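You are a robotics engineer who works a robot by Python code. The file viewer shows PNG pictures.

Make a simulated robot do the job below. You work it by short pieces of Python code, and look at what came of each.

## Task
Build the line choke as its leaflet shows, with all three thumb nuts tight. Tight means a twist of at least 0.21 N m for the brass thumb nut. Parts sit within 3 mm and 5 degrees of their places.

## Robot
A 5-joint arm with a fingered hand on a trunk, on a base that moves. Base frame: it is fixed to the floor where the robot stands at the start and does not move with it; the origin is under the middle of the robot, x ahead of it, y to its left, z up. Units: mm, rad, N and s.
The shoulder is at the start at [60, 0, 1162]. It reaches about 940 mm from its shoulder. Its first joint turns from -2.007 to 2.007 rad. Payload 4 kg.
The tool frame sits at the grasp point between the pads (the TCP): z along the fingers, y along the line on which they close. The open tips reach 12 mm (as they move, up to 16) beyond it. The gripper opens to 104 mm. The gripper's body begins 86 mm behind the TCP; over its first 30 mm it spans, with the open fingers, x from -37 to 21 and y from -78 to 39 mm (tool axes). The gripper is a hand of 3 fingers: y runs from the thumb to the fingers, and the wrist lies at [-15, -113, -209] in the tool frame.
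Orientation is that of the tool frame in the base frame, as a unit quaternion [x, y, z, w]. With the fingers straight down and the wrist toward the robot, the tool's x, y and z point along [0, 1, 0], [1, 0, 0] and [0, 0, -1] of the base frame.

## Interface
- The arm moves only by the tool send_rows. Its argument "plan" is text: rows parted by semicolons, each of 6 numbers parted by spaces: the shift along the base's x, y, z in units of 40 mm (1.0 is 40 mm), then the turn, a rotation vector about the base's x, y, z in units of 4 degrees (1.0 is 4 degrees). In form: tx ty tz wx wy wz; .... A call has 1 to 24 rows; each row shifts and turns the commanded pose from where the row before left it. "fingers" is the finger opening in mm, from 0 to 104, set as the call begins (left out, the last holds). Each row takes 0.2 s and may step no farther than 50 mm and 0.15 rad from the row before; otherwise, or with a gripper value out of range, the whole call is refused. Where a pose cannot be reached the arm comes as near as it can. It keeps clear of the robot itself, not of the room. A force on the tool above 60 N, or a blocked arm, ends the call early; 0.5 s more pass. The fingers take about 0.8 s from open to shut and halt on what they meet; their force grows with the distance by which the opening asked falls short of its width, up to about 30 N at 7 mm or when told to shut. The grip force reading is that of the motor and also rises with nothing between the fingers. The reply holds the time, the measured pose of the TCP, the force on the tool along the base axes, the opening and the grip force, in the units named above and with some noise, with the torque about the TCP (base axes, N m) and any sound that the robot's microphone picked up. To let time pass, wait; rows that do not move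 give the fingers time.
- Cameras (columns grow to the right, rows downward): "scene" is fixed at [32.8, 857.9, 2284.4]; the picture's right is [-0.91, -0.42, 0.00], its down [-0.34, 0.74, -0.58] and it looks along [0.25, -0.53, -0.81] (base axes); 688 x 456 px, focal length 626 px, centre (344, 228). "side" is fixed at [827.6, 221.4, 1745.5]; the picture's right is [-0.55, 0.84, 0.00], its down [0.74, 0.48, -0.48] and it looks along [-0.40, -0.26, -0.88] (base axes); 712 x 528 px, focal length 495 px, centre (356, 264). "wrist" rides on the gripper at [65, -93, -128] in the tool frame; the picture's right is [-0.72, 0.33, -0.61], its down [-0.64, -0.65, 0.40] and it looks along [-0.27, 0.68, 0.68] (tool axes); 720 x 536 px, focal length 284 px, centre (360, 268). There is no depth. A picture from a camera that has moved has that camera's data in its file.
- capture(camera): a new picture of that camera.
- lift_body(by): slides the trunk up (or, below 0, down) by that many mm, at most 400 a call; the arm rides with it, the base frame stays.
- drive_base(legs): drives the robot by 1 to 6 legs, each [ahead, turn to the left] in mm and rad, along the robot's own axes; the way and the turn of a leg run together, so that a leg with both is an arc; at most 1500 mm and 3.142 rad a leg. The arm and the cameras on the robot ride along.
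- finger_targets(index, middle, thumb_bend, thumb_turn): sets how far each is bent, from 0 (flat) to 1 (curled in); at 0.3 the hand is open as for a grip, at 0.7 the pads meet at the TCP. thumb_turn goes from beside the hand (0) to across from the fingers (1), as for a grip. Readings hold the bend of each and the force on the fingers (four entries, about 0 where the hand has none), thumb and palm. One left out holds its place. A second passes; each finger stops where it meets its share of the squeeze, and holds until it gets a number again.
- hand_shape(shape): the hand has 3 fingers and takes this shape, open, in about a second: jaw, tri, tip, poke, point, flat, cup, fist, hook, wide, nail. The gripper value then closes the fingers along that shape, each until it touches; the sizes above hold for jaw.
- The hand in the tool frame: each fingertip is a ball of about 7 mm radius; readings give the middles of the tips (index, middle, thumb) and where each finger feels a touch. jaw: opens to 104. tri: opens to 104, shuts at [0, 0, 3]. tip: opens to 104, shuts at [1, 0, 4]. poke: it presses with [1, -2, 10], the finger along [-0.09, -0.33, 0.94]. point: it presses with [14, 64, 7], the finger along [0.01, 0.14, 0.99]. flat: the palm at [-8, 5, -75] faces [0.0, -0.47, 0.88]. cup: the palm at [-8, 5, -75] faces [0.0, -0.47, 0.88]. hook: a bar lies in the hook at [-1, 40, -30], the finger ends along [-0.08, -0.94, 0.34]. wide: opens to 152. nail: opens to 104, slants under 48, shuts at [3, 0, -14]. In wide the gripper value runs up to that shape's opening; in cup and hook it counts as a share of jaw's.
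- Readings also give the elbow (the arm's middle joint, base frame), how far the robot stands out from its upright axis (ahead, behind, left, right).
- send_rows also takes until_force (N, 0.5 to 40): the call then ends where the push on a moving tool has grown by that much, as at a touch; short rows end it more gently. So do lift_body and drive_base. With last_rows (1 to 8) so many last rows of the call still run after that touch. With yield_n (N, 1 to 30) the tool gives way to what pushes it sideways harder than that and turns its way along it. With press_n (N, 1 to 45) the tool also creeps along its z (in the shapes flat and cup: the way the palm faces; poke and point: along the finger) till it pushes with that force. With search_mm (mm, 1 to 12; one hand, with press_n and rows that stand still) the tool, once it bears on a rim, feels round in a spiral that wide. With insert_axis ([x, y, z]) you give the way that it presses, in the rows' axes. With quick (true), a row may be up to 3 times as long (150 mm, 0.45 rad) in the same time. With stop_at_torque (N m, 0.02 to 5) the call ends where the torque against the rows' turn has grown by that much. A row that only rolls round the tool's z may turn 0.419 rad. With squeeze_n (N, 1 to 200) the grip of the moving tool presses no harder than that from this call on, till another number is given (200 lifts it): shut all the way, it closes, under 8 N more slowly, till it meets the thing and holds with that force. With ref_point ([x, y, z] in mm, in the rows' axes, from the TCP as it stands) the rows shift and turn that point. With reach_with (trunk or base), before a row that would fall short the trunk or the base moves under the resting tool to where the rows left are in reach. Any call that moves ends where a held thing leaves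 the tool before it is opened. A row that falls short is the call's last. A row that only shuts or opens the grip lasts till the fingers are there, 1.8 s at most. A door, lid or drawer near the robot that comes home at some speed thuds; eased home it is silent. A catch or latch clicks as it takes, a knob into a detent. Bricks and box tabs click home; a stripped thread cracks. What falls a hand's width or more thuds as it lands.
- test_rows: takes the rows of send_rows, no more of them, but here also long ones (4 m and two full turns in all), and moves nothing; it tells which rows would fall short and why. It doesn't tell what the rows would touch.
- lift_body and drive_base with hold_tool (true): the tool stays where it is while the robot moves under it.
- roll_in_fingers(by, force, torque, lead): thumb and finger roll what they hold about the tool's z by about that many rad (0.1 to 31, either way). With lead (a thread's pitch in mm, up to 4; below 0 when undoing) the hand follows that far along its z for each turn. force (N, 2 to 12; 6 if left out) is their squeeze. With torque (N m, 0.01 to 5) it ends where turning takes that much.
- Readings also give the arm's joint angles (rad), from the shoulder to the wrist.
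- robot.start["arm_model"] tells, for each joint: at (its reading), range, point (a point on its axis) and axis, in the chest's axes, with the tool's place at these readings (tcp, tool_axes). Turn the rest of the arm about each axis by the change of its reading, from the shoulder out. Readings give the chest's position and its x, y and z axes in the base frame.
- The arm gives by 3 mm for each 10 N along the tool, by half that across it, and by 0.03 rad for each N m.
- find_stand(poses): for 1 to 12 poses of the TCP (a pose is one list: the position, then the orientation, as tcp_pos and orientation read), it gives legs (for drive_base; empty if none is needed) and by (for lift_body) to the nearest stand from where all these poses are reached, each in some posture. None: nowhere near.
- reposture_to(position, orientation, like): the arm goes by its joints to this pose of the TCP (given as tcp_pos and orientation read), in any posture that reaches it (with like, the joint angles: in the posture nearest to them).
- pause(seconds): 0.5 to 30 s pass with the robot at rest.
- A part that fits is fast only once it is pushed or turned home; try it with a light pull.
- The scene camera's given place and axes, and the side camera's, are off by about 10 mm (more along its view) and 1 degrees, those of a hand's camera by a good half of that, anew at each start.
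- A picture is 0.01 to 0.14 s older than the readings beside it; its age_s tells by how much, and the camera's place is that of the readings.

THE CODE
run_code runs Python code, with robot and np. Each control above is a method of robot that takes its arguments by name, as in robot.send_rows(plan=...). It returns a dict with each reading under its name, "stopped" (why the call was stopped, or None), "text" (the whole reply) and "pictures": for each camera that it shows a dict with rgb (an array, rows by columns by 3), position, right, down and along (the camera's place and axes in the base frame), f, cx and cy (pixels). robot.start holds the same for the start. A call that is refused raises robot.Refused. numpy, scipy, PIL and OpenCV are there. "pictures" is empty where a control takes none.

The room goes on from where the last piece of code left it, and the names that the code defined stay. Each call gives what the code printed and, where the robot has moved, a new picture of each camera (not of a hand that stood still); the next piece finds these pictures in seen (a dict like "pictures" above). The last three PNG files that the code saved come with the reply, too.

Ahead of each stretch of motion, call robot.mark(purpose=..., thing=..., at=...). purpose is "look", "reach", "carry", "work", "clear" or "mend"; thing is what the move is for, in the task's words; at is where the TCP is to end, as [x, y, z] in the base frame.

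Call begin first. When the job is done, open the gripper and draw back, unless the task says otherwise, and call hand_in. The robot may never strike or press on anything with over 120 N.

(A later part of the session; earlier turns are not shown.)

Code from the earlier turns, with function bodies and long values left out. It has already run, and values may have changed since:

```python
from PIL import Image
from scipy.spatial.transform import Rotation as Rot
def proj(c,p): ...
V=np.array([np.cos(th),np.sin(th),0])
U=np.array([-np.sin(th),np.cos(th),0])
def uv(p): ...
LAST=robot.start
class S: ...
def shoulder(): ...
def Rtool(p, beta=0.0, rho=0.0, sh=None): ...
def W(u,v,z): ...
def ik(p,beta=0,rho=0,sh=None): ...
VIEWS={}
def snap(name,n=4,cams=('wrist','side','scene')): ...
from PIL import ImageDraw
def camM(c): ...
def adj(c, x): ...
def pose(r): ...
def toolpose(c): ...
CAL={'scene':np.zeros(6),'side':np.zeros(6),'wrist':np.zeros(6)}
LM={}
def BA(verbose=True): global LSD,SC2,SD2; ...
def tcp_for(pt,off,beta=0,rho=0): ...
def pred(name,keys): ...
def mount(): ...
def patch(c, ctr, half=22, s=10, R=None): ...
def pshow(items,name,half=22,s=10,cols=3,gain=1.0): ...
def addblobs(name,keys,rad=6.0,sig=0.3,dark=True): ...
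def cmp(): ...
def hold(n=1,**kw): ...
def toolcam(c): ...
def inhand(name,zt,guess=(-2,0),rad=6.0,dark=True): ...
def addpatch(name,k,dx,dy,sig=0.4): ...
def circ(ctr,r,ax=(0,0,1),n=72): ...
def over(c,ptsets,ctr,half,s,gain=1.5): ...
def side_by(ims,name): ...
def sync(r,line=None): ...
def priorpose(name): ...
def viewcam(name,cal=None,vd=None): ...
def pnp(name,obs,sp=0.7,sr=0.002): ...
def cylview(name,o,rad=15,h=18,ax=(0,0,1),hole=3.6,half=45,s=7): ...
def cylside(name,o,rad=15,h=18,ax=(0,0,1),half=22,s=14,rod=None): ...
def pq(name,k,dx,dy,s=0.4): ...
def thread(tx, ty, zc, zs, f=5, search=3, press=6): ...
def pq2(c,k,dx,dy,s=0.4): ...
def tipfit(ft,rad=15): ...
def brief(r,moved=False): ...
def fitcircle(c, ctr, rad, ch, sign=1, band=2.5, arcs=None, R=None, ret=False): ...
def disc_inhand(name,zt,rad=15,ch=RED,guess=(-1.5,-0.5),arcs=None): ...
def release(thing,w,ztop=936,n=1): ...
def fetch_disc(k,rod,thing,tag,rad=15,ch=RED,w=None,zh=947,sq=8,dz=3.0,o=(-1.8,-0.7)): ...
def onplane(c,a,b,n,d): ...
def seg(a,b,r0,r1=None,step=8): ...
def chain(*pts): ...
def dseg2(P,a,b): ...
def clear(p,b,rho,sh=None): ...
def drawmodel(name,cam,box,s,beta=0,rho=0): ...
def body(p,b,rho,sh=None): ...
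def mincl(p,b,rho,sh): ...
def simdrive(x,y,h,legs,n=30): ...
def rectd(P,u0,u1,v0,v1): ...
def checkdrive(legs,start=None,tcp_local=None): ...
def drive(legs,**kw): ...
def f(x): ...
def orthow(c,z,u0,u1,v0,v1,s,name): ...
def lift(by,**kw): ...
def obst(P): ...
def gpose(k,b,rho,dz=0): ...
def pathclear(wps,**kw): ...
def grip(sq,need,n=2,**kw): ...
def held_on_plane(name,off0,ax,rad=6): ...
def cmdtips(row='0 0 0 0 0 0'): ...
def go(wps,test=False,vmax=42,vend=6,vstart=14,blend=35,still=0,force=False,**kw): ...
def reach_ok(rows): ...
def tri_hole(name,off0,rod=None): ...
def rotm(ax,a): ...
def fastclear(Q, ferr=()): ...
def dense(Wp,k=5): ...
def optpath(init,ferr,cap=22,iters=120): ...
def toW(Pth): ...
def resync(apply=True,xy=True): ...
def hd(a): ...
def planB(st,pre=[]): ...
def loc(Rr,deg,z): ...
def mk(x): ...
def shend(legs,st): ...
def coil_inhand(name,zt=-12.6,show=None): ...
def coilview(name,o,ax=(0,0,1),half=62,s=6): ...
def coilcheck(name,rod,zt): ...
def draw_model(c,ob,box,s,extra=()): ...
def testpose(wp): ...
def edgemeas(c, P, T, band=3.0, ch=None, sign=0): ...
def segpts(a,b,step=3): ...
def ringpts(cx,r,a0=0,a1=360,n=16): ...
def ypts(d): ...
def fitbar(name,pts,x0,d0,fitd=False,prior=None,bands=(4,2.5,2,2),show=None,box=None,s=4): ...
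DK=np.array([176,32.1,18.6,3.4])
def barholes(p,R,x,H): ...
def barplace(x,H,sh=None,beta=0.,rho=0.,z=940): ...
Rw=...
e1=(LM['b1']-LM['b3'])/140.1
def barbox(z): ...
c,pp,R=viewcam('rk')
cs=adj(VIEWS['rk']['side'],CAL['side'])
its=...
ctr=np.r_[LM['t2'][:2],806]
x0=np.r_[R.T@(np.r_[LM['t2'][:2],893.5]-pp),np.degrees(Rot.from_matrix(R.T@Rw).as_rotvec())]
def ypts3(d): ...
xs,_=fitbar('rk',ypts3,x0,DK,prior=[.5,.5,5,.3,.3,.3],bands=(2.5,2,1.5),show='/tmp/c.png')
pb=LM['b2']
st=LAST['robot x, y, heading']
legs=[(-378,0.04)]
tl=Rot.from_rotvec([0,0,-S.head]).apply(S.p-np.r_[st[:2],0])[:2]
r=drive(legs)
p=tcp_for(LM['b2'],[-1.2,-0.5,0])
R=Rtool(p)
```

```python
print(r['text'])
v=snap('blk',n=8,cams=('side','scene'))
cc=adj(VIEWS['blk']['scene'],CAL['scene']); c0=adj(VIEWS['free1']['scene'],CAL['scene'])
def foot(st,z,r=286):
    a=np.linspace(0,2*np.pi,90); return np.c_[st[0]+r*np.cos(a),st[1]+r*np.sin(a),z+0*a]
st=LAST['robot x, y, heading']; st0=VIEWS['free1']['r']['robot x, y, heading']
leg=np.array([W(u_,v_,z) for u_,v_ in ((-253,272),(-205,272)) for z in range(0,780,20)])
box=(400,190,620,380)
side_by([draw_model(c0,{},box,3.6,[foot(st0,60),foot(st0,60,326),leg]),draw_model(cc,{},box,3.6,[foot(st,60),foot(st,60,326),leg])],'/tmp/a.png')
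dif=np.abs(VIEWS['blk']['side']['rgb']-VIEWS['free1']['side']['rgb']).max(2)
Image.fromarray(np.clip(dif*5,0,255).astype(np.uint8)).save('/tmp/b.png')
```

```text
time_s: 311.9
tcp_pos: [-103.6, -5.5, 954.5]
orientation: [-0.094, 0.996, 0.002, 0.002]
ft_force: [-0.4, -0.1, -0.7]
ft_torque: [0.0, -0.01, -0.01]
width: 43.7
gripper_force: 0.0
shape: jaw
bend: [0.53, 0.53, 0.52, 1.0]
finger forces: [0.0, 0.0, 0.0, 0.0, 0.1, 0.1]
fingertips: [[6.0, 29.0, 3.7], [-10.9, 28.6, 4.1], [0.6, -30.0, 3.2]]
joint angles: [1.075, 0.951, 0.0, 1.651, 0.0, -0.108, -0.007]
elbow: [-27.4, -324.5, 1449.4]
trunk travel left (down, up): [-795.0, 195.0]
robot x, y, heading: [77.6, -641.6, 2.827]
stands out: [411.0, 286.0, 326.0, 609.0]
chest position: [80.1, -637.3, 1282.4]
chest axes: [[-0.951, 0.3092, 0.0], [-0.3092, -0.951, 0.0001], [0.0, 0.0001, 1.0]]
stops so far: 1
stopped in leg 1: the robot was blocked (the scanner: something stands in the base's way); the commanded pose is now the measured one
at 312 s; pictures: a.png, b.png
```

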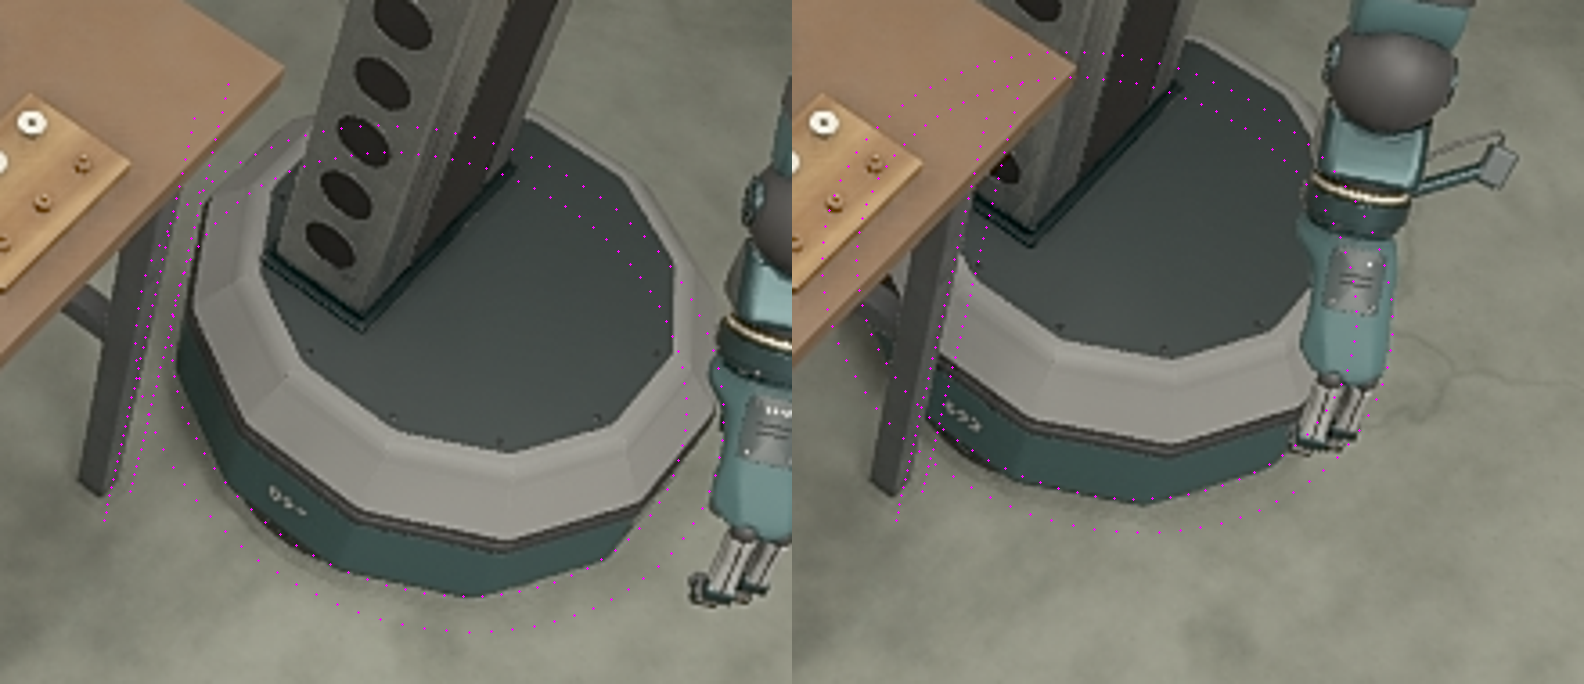

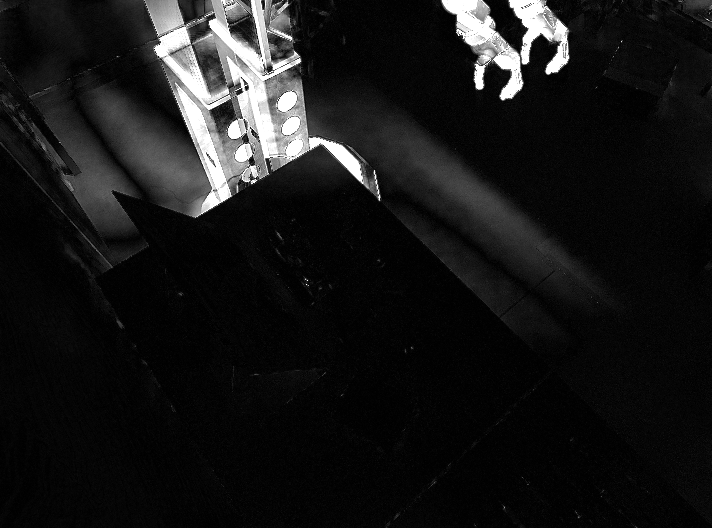

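```python
im=Image.fromarray(np.clip(255*(np.clip(c0['rgb'],0,255)/255)**(1/1.8),0,255).astype(np.uint8)).crop((405,230,465,340)).resize((540,990),Image.BICUBIC)
d_=ImageDraw.Draw(im)
for (u0,u1,v0,v1),col in (((-261,-226,298,333),(255,0,255)),):
    for u_,v_ in ((u0,v0),(u1,v0),(u1,v1)):
        for a,b in (proj(c0,np.array([W(u_,v_,z) for z in range(0,500,20)]))-(405,230))*9: d_.ellipse([a-1.5,b-1.5,a+1.5,b+1.5],fill=col)
im.save('/tmp/a.png')
ims=[Image.fromarray(np.clip(VIEWS[n]['wrist']['rgb'],0,255).astype(np.uint8)) for n in ('c0','c1') if 'wrist' in VIEWS[n]]
if ims: side_by(ims,'/tmp/b.png')
```

```text
at 312 s; pictures: a.png, b.png
```

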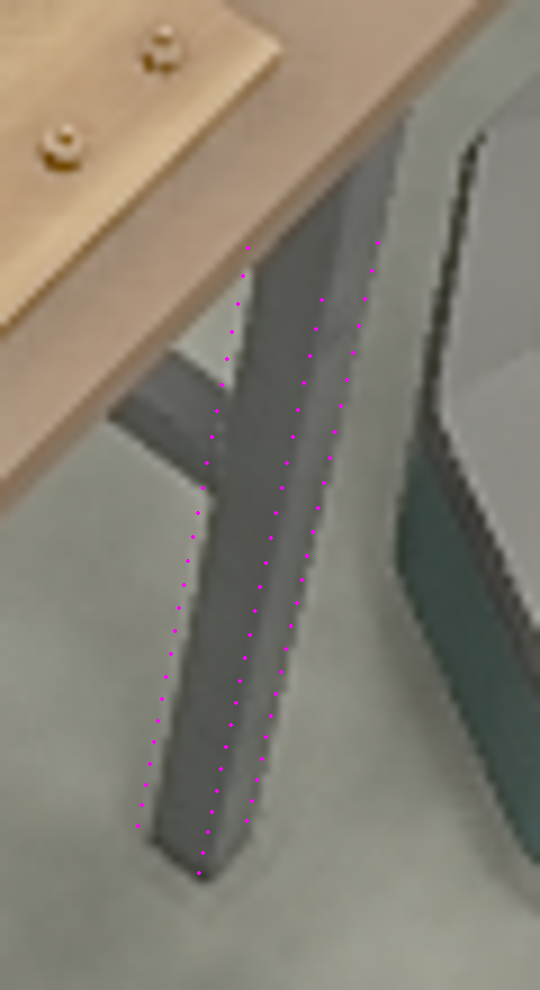

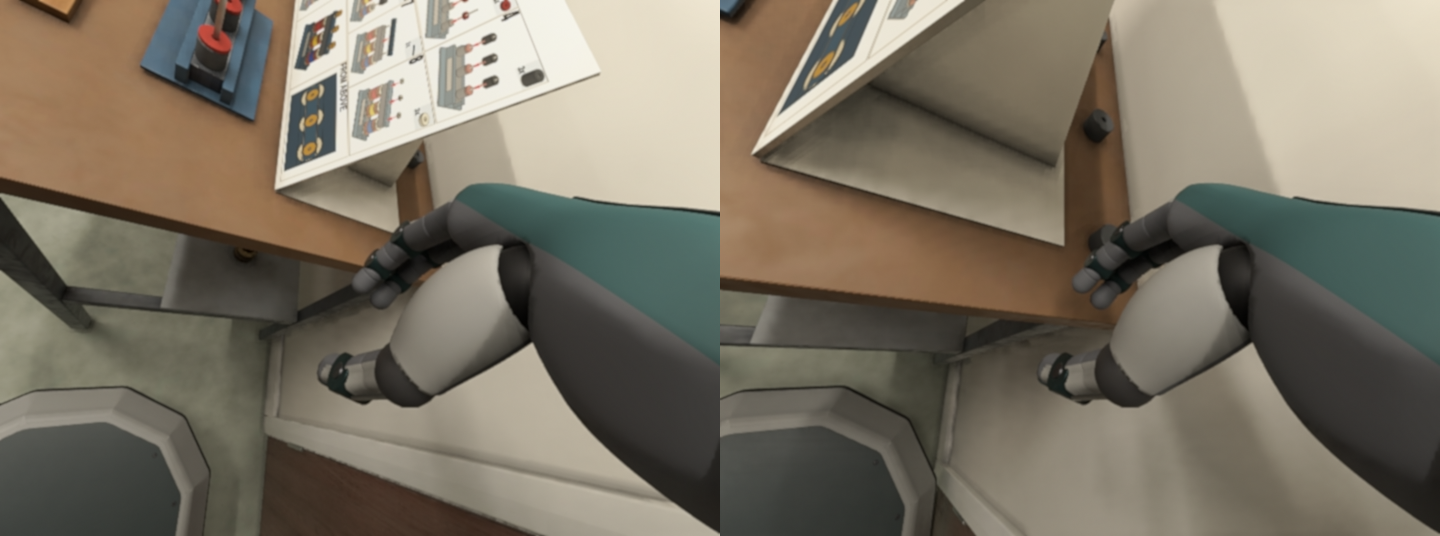

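```python
def checkdrive2(legs,start=None):
    st=LAST['robot x, y, heading'] if start is None else start; P=simdrive(*st,legs)
    wh=np.vstack([np.c_[P[:,0]+a*np.cos(P[:,2])-b*np.sin(P[:,2]),P[:,1]+a*np.sin(P[:,2])+b*np.cos(P[:,2])] for a in (-90,-45,0,45,90) for b in (-326,326)])
    print('end',uv([P[-1,0],P[-1,1],0])[:2].round(),'h',round(71.9-np.degrees(P[-1,2]),1),'sh',shend(legs,st).round(),'wheel-R',rectd(wh,-261,-231,294,815).min().round(),'wheel-L',rectd(wh,440,560,294,815).min().round(),'wheel-wall',rectd(wh,-3000,3000,839,2000).min().round(),'round-R',(rectd(P,-261,-231,294,815).min()-286).round(),'round-wall',(rectd(P,-3000,3000,839,2000).min()-286).round())
    return P
robot.mark(purpose='mend',thing='base clear of the table leg, on the way to the clamp bar',at=[pb[0],pb[1],812])
legs=[(85,0.45),(50,-0.45)]
checkdrive2(legs)
r=drive(legs)
st=LAST['robot x, y, heading']; print(uv(S.chest),71.9-np.degrees(S.head))
```

```text
end [-616.  143.] h -90.1 sh [-616.   83.] wheel-R 0.0 wheel-L 692.0 wheel-wall 425.0 round-R 40.0 round-wall 283.0
base [-56.6, -627.8, 2.845] [-614.32  141.24] chest [ -56.1 -624.9 1282.4] 162.85514798346173
t 315.1 tcp [-250.2, 3.0, 955.1] cmd [-249.2    2.4  956.1] F [0.0, 0.2, -1.0] T [0.02, 0.0, -0.02] w 43.7 g 0.0 [0.0, 0.1, 0.0, 0.0, 0.1, 0.0]
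   > stops so far: 1
[-611.41  140.82 1282.4 ] -90.95514798346173
at 315 s; pictures: scene, wrist, side
```

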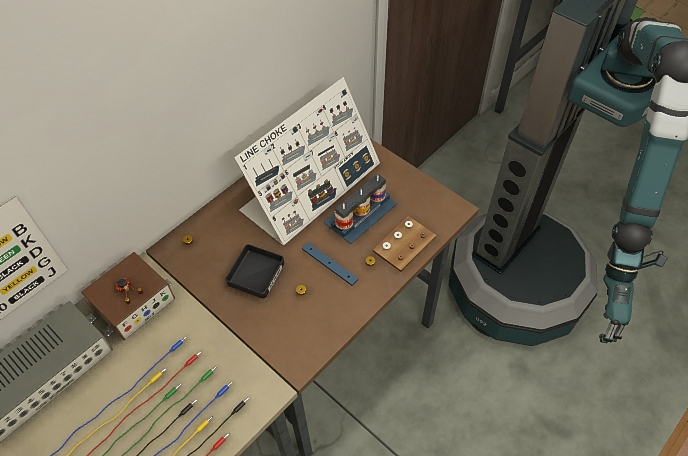

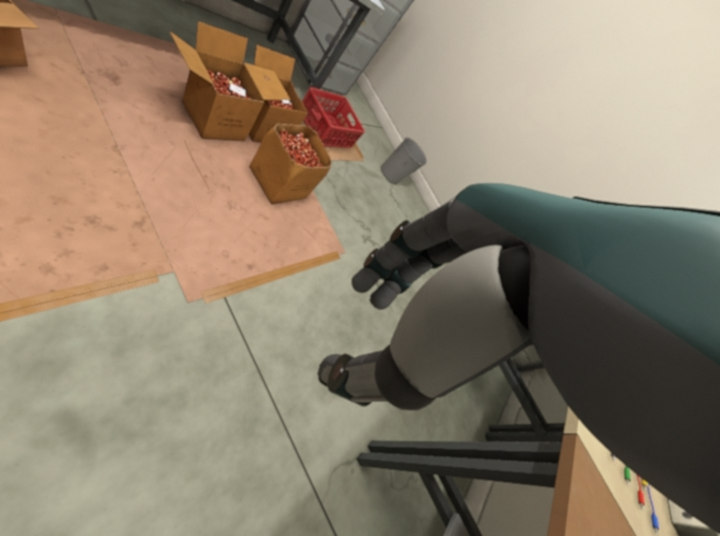

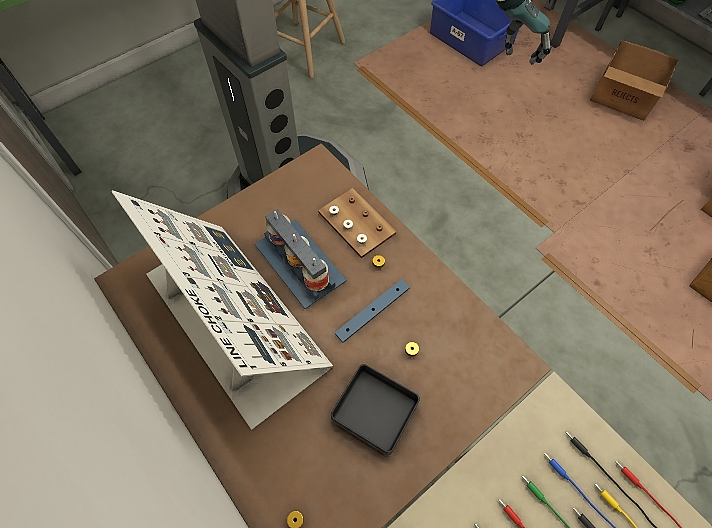

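```python
robot.mark(purpose='reach',thing='clamp bar',at=[pb[0],pb[1],812])
legs=[(-350,-0.025),(0,-0.54)]
checkdrive2(legs)
r=drive(legs)
print(uv(S.chest),71.9-np.degrees(S.head))
d=resync(apply=False); print(uv(shoulder()),uv(S.p))
p=tcp_for(LM['b2'],[-1.2,-0.5,0]); R=Rtool(p); print(uv(p),R.T@e1,np.degrees(np.arctan((R.T@e1)[1]/(R.T@e1)[0])),(ik((p[0],p[1],811)) or {}).get('D'))
```

```text
end [-612.  491.] h -58.7 sh [-581.  440.] wheel-R 13.0 wheel-L 714.0 wheel-wall 102.0 round-R 65.0 round-wall 62.0
base [265.0, -728.5, 2.273] [-610.12  478.21] chest [ 268.9 -729.4 1282.8] 130.40491737210579
t 319.1 tcp [443.5, -96.5, 955.2] cmd [442.5 -96.5 956.5] F [0.2, -0.1, -0.5] T [-0.01, 0.0, 0.0] w 43.7 g 0.1 [0.0, 0.1, 0.1, 0.1, 0.0, 0.1]
   > stops so far: 1
[-609.77  482.2  1282.8 ] -58.50491737210578
cmd offset [ 0.82  0.53 -1.83]
[-578.42  431.04 1282.8 ] [ 45.78 450.58 956.5 ]
[170.42 429.45 807.26] [-1.    0.05  0.  ] -2.999530800597835 687.3290547415668
at 319 s; pictures: scene, wrist, side
```

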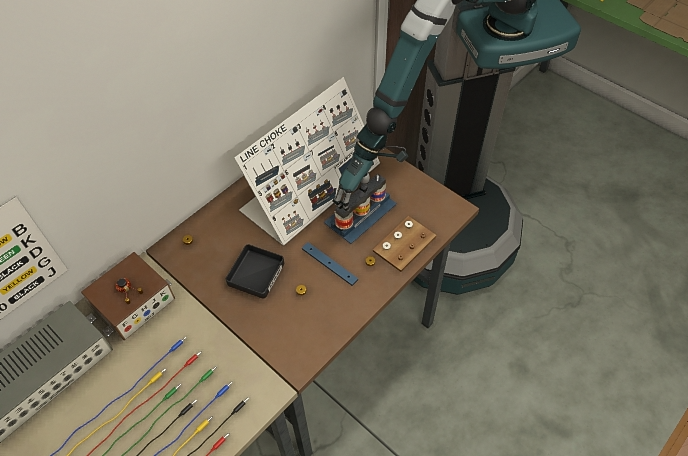

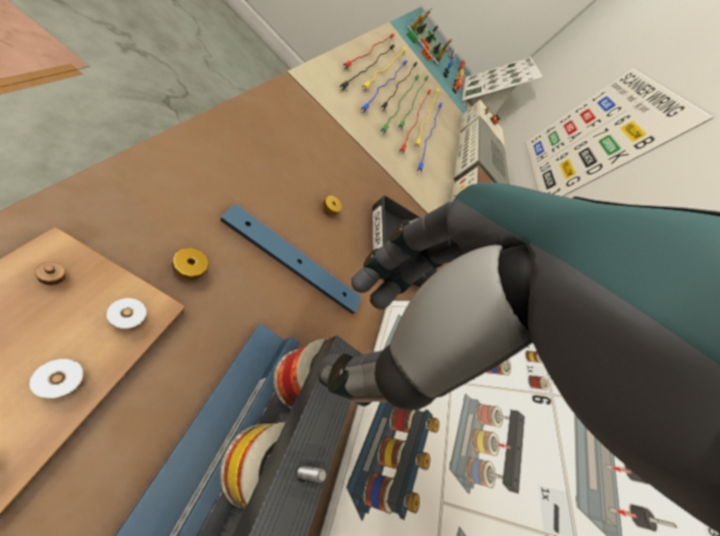

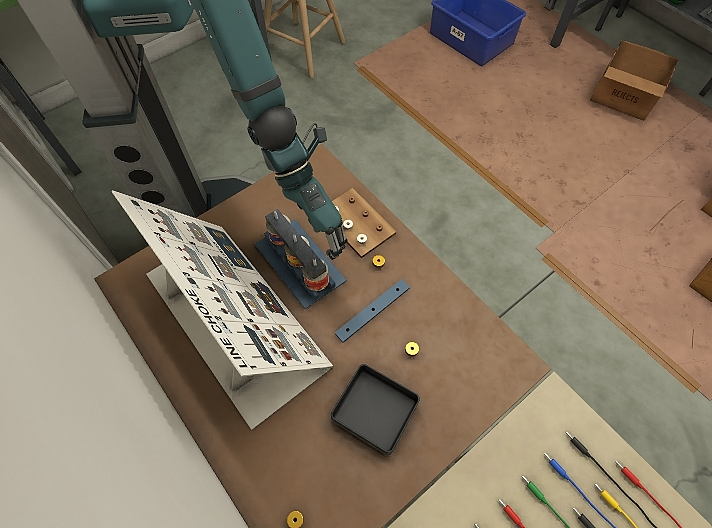

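```python
S.p=S.p+d; S.nz=9
v=snap('cb0',n=6,cams=('wrist',))
def asmclear(p,b=0,rho=0,sh=None):
    o,k=body(p,b,rho,sh); out=[]
    for n,P in o.items():
        u,v_,z,rr=P[:,:3]@U,P[:,:3]@V,P[:,2],P[:,3]
        dd=np.sqrt(np.maximum(0,np.maximum(-115-u,u-78))**2+np.maximum(0,np.abs(v_-483)-28)**2+np.maximum(0,z-917)**2)-rr
        out.append((round(float(dd.min())),n))
    return sorted(out)[:3]
print(asmclear((p[0],p[1],810),sh=shoulder()-[0,0,80]),clear((p[0],p[1],810),0,0,shoulder()-[0,0,80]))
r=go([tuple(W(140,432,950)),(p[0],p[1],920)],blend=30,vstart=14,vend=8)
r=lift(-80)
v=snap('hc',n=6,cams=('wrist','side'))
c,pp,R=viewcam('hc'); print(pp,S.p)
pshow([(c,LM[k],[3.75],k) for k in ('b3','b2','b1')],'/tmp/a.png',half=20,s=10,gain=1.3)
```

```text
[(14, 'roll'), (34, 'palm'), (47, 'fing')] [(117.1, 'fing-leaf'), (131.5, 'fing-gus'), (133.5, 'palm-leaf')]
t 320.8 tcp [461.4, 26.2, 917.6] cmd [461.1  28.6 920. ] F [0.6, 0.5, -0.4] T [0.01, -0.03, 0.03] w 43.7 g 0.1 [0.0, 0.1, 0.0, 0.1, 0.0, 0.0]
   > stops so far: 1
chest [269.8, -729.3, 1202.0] [ 268.9 -729.4 1202.8]
t 322.4 tcp [461.6, 26.8, 839.5] cmd [461.1  28.6 840. ] F [0.4, 0.7, 0.6] T [0.01, -0.01, -0.01] w 43.7 g 0.0 [0.0, 0.0, 0.0, 0.0, 0.0, 0.1]
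   > stops so far: 1
[461.56  26.73 839.88] [461.15  28.56 840.  ]
at 322 s; pictures: scene, wrist, side, a.png
```

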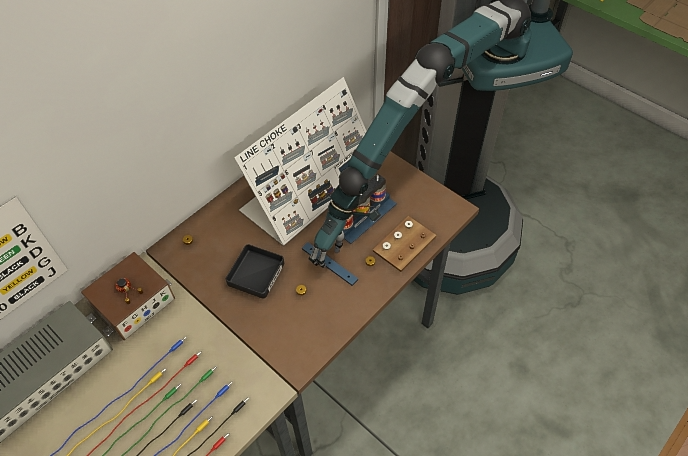

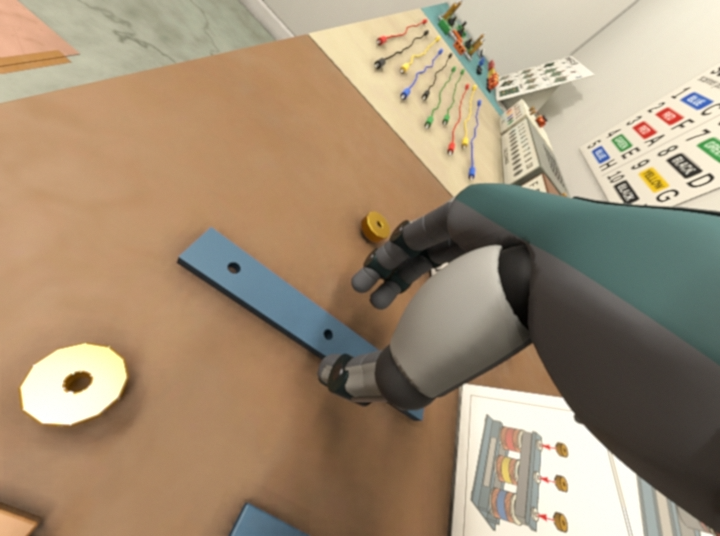

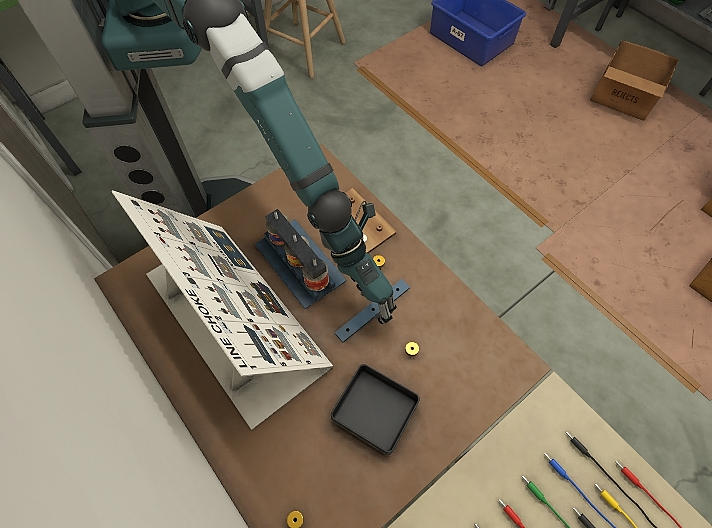

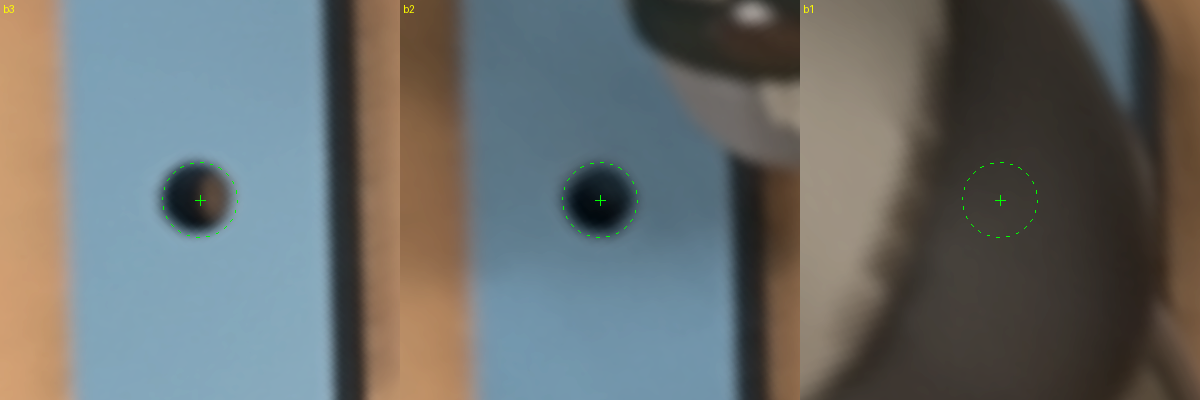

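```python
p=tcp_for(LM['b2']+U*0.25,[0.0,-0.5,0])+(S.p-pp); print(p)
r=go([(p[0],p[1],826),(p[0],p[1],817)],blend=5,vmax=12,vstart=6,vend=4)
r=go([(p[0],p[1],806)],vmax=1.5,vstart=1.5,vend=1.5,until_force=5)
print(r['text'])
```

```text
[461.94  30.25 807.38]
t 323.4 tcp [462.3, 28.8, 816.2] cmd [461.9  30.2 817. ] F [0.4, -0.2, 1.3] T [-0.02, 0.04, 0.0] w 43.7 g 0.0 [0.1, 0.0, 0.0, 0.0, 0.0, 0.1]
   > stops so far: 1
t 325.2 tcp [460.7, 29.1, 811.1] cmd [461.9  30.2 811.1] F [0.0, 0.2, 2.9] T [0.01, 0.02, 0.04] w 44.6 g 0.0 [0.8, 0.3, 0.0, 0.0, 0.4, 0.1]
   > touch: [[8.8, 30.0, 11.2], -, [3.8, -32.5, 12.3]]
   > stops so far: 1
   > stopped in row 7: the force on the tool changed by as much as was asked; the commanded pose now lies on the row's line, as far along as the tool got
time_s: 325.2
tcp_pos: [460.7, 29.1, 811.1]
orientation: [0.163, 0.987, 0.0, 0.003]
ft_force: [0.0, 0.2, 2.9]
ft_torque: [0.01, 0.02, 0.04]
width: 44.6
gripper_force: 0.0
shape: jaw
bend: [0.53, 0.53, 0.52, 1.0]
finger forces: [0.8, 0.3, 0.0, 0.0, 0.4, 0.1]
fingertips: [[6.0, 29.0, 3.7], [-10.9, 28.6, 4.1], [0.6, -30.0, 3.2]]
touch: [[8.8, 30.0, 11.2], -, [3.8, -32.5, 12.3]]
joint angles: [1.04, 1.401, 0.0, 0.871, 0.0, 0.222, -0.009]
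elbow: [340.0, -362.9, 1220.8]
joints allow a turn about the tool's z of: [0.0, 0.0]
trunk travel left (down, up): [-714.0, 276.0]
robot x, y, heading: [265.0, -728.5, 2.273]
stands out: [494.0, 286.0, 326.0, 704.0]
chest position: [269.7, -729.5, 1202.1]
chest axes: [[-0.6487, 0.761, 0.0001], [-0.761, -0.6487, -0.0001], [0.0, -0.0001, 1.0]]
stops so far: 1
stopped in row 7: the force on the tool changed by as much as was asked; the commanded pose now lies on the row's line, as far along as the tool got
at 325 s; pictures: scene, wrist, side
```

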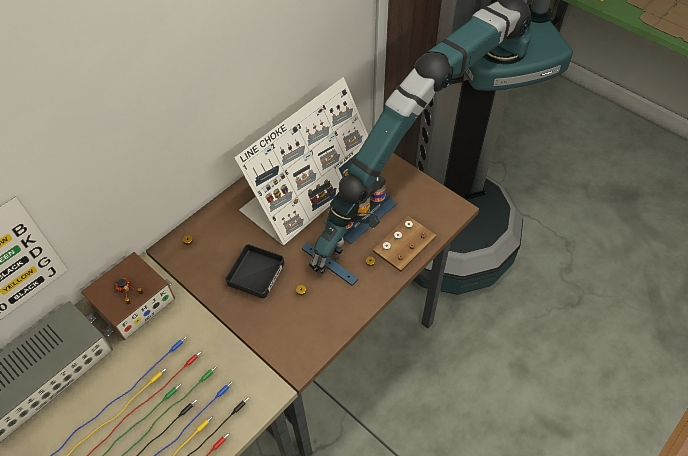

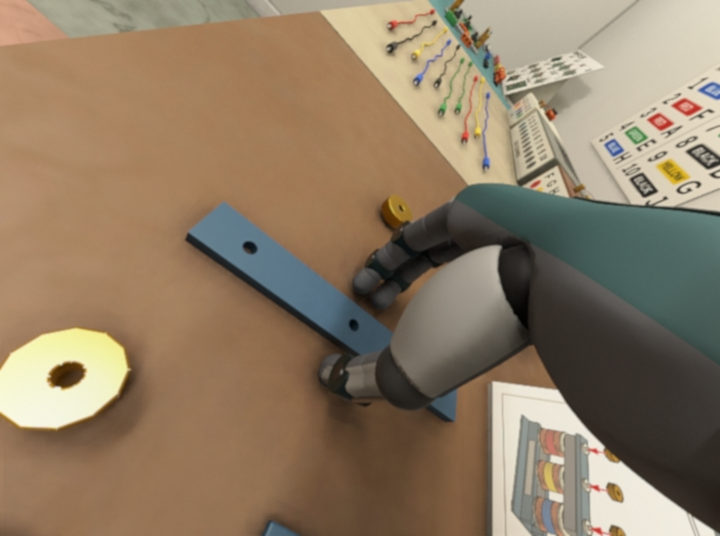

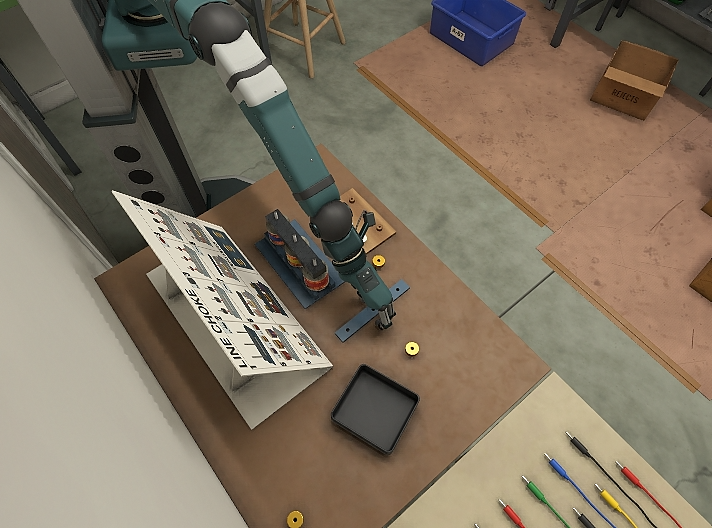

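```python
v=snap('tc',n=6,cams=('wrist',)); c,pp,R=viewcam('tc')
def cpts(d):
    L,Wd,H,rh=d; l,w=L/2,Wd/2
    E=[segpts((l-3,w,0),(26,w,0)),segpts((l,-w+3,0),(l,w-3,0)),segpts((l-3,-w,0),(14,-w,0)),segpts((l-3,-w,H),(14,-w,H)),
       segpts((-l+3,-w,H),(-64,-w,H)),segpts((-l,-w+2,0),(-l,4,0)),segpts((-l+3,-w,0),(-64,-w,0)),ringpts(70,rh),ringpts(0,rh)]
    return np.vstack([e[0] for e in E]),np.vstack([e[1] for e in E])
h2=R.T@(LM['b2']-pp); print(h2,pp)
xc,dc=fitbar('tc',cpts,np.r_[h2,0,0,-3],np.array([188,26,6,3.6]),fitd=True,prior=[3,3,1,0.3,0.3,3],bands=(2,1.5,1.5),show='/tmp/a.png')
```

```text
[-1.12 -0.72  4.28] [461.28  28.74 811.54]
pose [-0.33 -0.62  4.55  0.09  0.31 -2.64] dims [188.06  26.25   7.06   3.37] sd [0.05 0.12 0.17 0.3  0.09 0.06] med 0.05737170305732381
at 325 s; pictures: a.png
```

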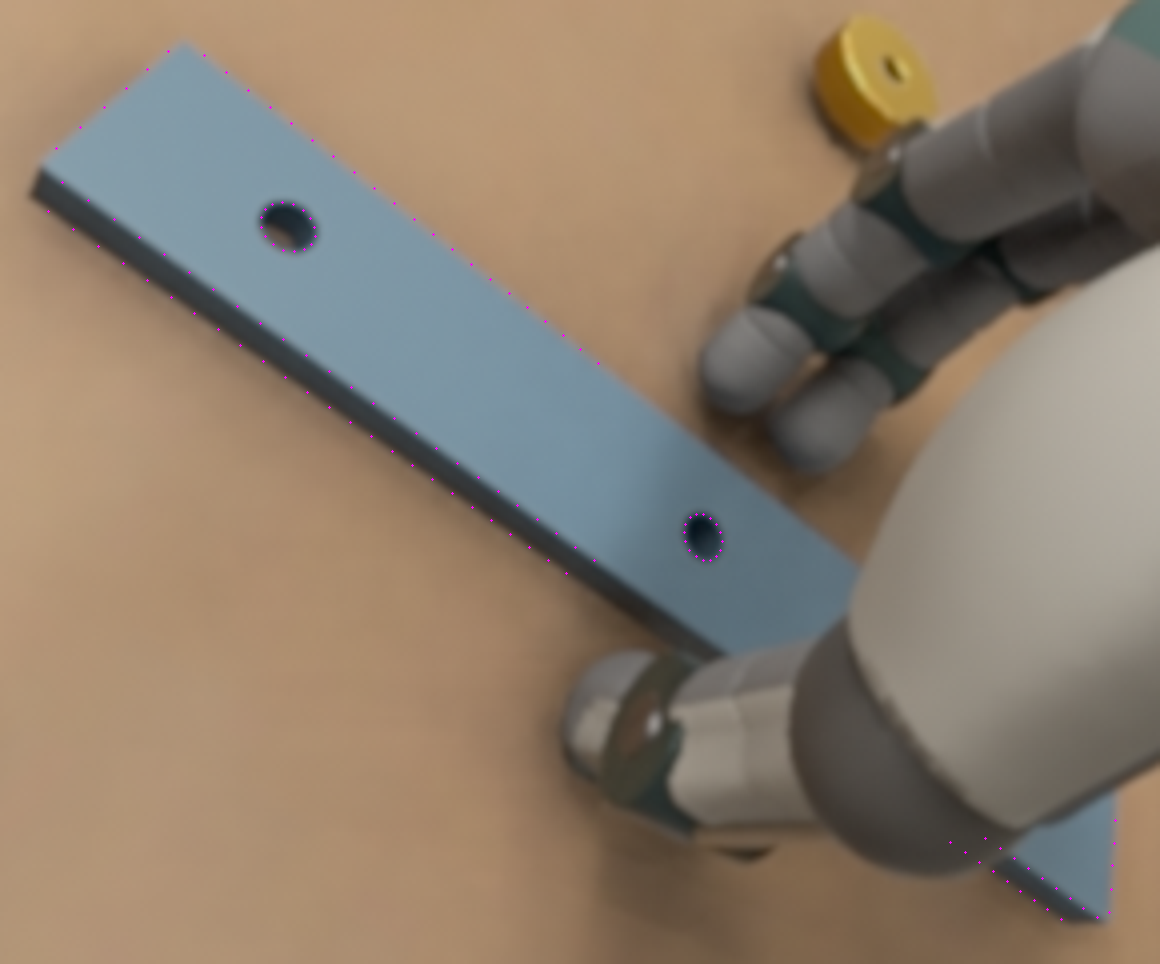

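```python
DC=np.array([188,26.2,6.4,3.4])
r=hold(8,fingers=0,squeeze_n=14,press_n=4)
print(r['text'])
v=snap('gc',n=6,cams=('wrist',))
xc2,_=fitbar('gc',cpts,xc,DC,bands=(3,2,1.5),show='/tmp/a.png')
```

```text
t 327.4 tcp [460.8, 29.3, 811.4] cmd [461.9  30.2 811.1] F [-0.5, -1.4, 3.2] T [-0.07, 0.03, 0.03] w 20.8 g 14.0 [10.5, 2.5, 0.1, 0.0, 14.4, 0.0]
   > mean force: [-0.25, -0.93, 4.36]
   > touch: [[5.5, 8.9, 4.3], [-11.0, 10.2, 3.9], [-0.6, -17.8, 5.5]]
   > stops so far: 1
time_s: 327.4
tcp_pos: [460.8, 29.3, 811.4]
orientation: [0.163, 0.987, 0.0, 0.003]
ft_force: [-0.5, -1.4, 3.2]
mean force: [-0.25, -0.93, 4.36]
ft_torque: [-0.07, 0.03, 0.03]
width: 20.8
gripper_force: 14.0
shape: jaw
bend: [0.65, 0.65, 0.59, 1.0]
finger forces: [10.5, 2.5, 0.1, 0.0, 14.4, 0.0]
fingertips: [[6.2, 12.9, 4.1], [-11.4, 15.3, 3.2], [0.3, -22.0, 2.8]]
touch: [[5.5, 8.9, 4.3], [-11.0, 10.2, 3.9], [-0.6, -17.8, 5.5]]
joint angles: [1.04, 1.403, 0.0, 0.867, 0.0, 0.225, -0.009]
elbow: [340.0, -362.9, 1220.8]
joints allow a turn about the tool's z of: [0.0, 0.0]
trunk travel left (down, up): [-714.0, 276.0]
robot x, y, heading: [265.0, -728.5, 2.273]
stands out: [492.0, 286.0, 326.0, 696.0]
chest position: [269.6, -729.7, 1202.1]
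chest axes: [[-0.6487, 0.761, 0.0001], [-0.761, -0.6487, -0.0003], [-0.0001, -0.0003, 1.0]]
stops so far: 1
pose [ 0.56  0.22  6.63  9.6  -0.87 -2.45] dims [188.   26.2   6.4   3.4] sd [0.1  0.13 0.2  0.33 0.18 0.13] med 0.1098475597372782
at 327 s; pictures: scene, wrist, side, a.png
```

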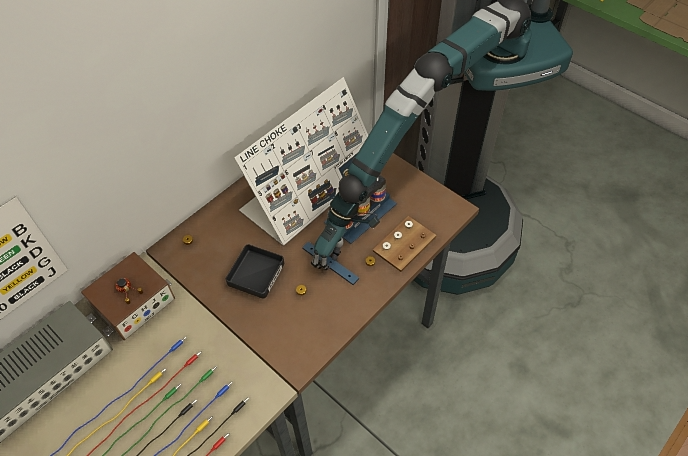

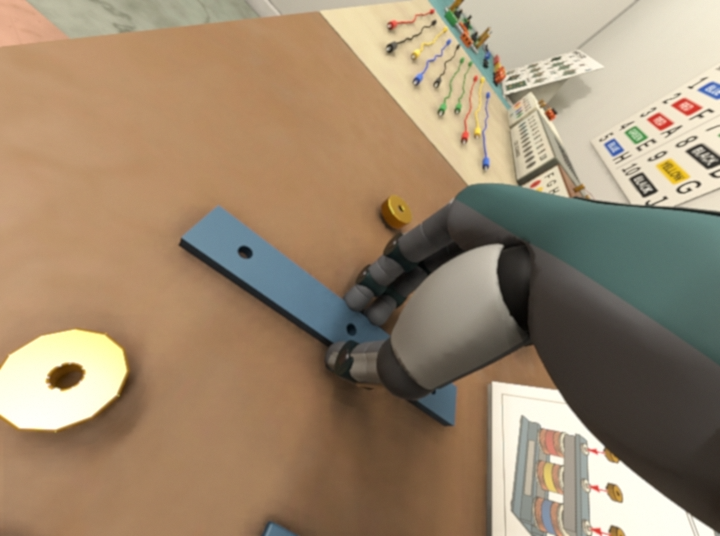

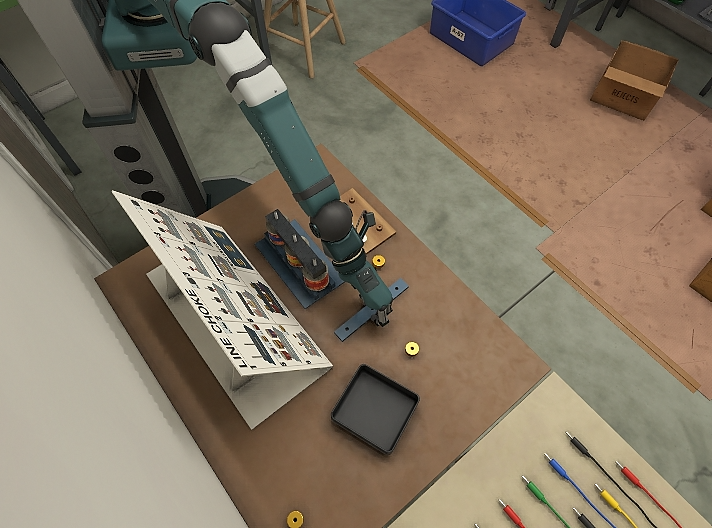

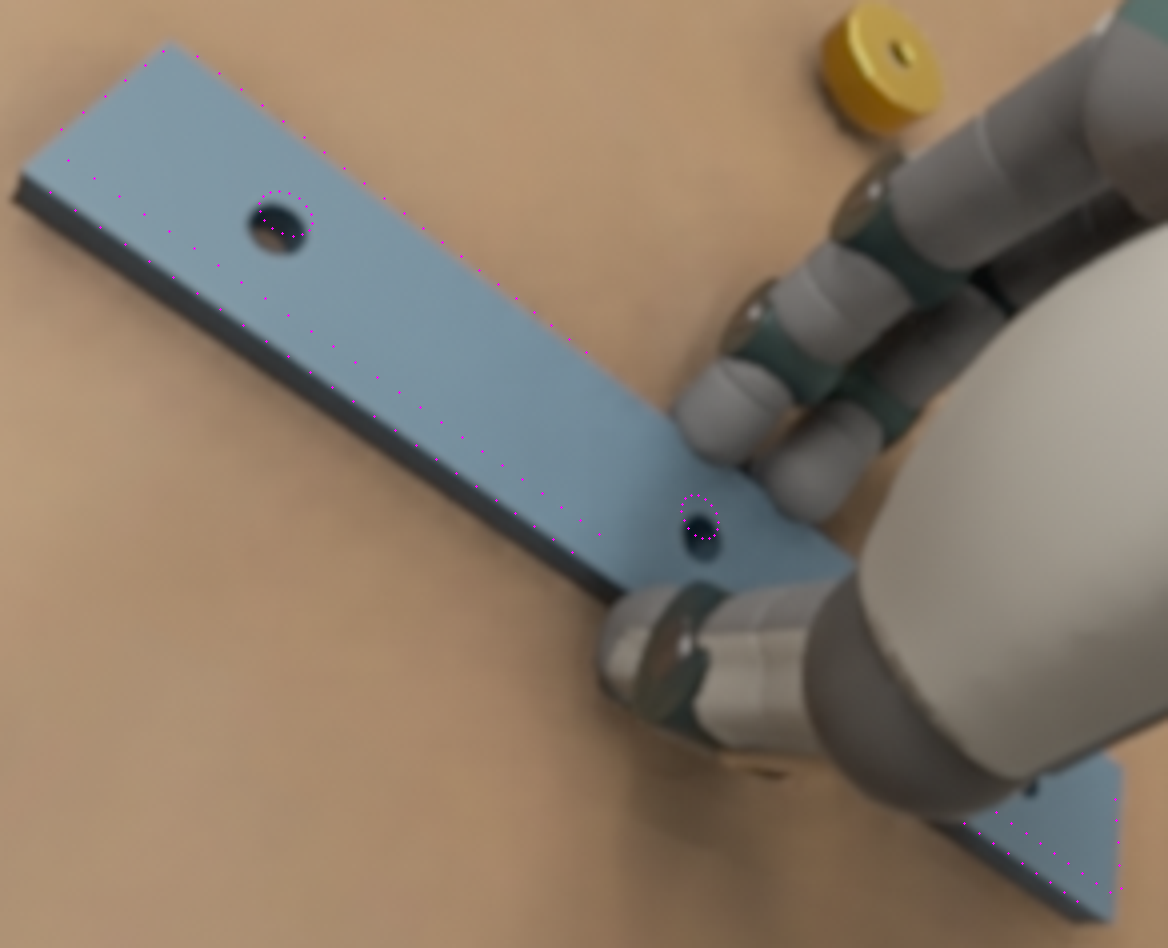

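```python
xc2,_=fitbar('gc',cpts,xc+[0,-3.7,0,0,0,0],DC,bands=(2,1.5,1.5))
d=resync(apply=False); S.p[2]+=d[2]; S.nz=9
robot.mark(purpose='carry',thing='clamp bar onto the rods',at=[LM['t2'][0],LM['t2'][1],906])
r=go([(S.p[0],S.p[1],821)],vstart=2,vmax=4,vend=3,still=2)
print(r['fingertips'])
v=snap('lc',n=6,cams=('wrist',))
xc3,_=fitbar('lc',cpts,xc2,DC,bands=(2.5,2,1.5,1.5),show='/tmp/a.png')
```

```text
pose [-0.25 -4.11  4.53  0.4   0.49 -3.09] dims [188.   26.2   6.4   3.4] sd [0.04 0.09 0.12 0.24 0.09 0.06] med 0.1519815322494678
cmd offset [ 0.17 -1.44 -0.4 ]
t 328.7 tcp [460.8, 30.7, 819.1] cmd [461.9  30.2 821. ] F [-0.9, 0.5, -0.4] T [0.0, -0.03, -0.02] w 16.1 g 14.5 [5.8, 2.6, 0.0, 0.0, 9.3, 0.0]
   > mean force: [-0.05, -0.01, -1.31]
   > touch: [[5.6, 8.7, 10.2], [-15.0, 10.8, 10.4], [-4.2, -15.8, 10.0]]
   > stops so far: 1
[[6.0, 9.0, 3.1], [-11.3, 13.9, 3.8], [-0.6, -14.9, 2.4]]
pose [-2.54 -4.7   4.14  3.86  4.43 -5.82] dims [188.   26.2   6.4   3.4] sd [0.06 0.11 0.18 0.73 0.13 0.09] med 0.21150122870387264
at 329 s; pictures: scene, wrist, side, a.png
```

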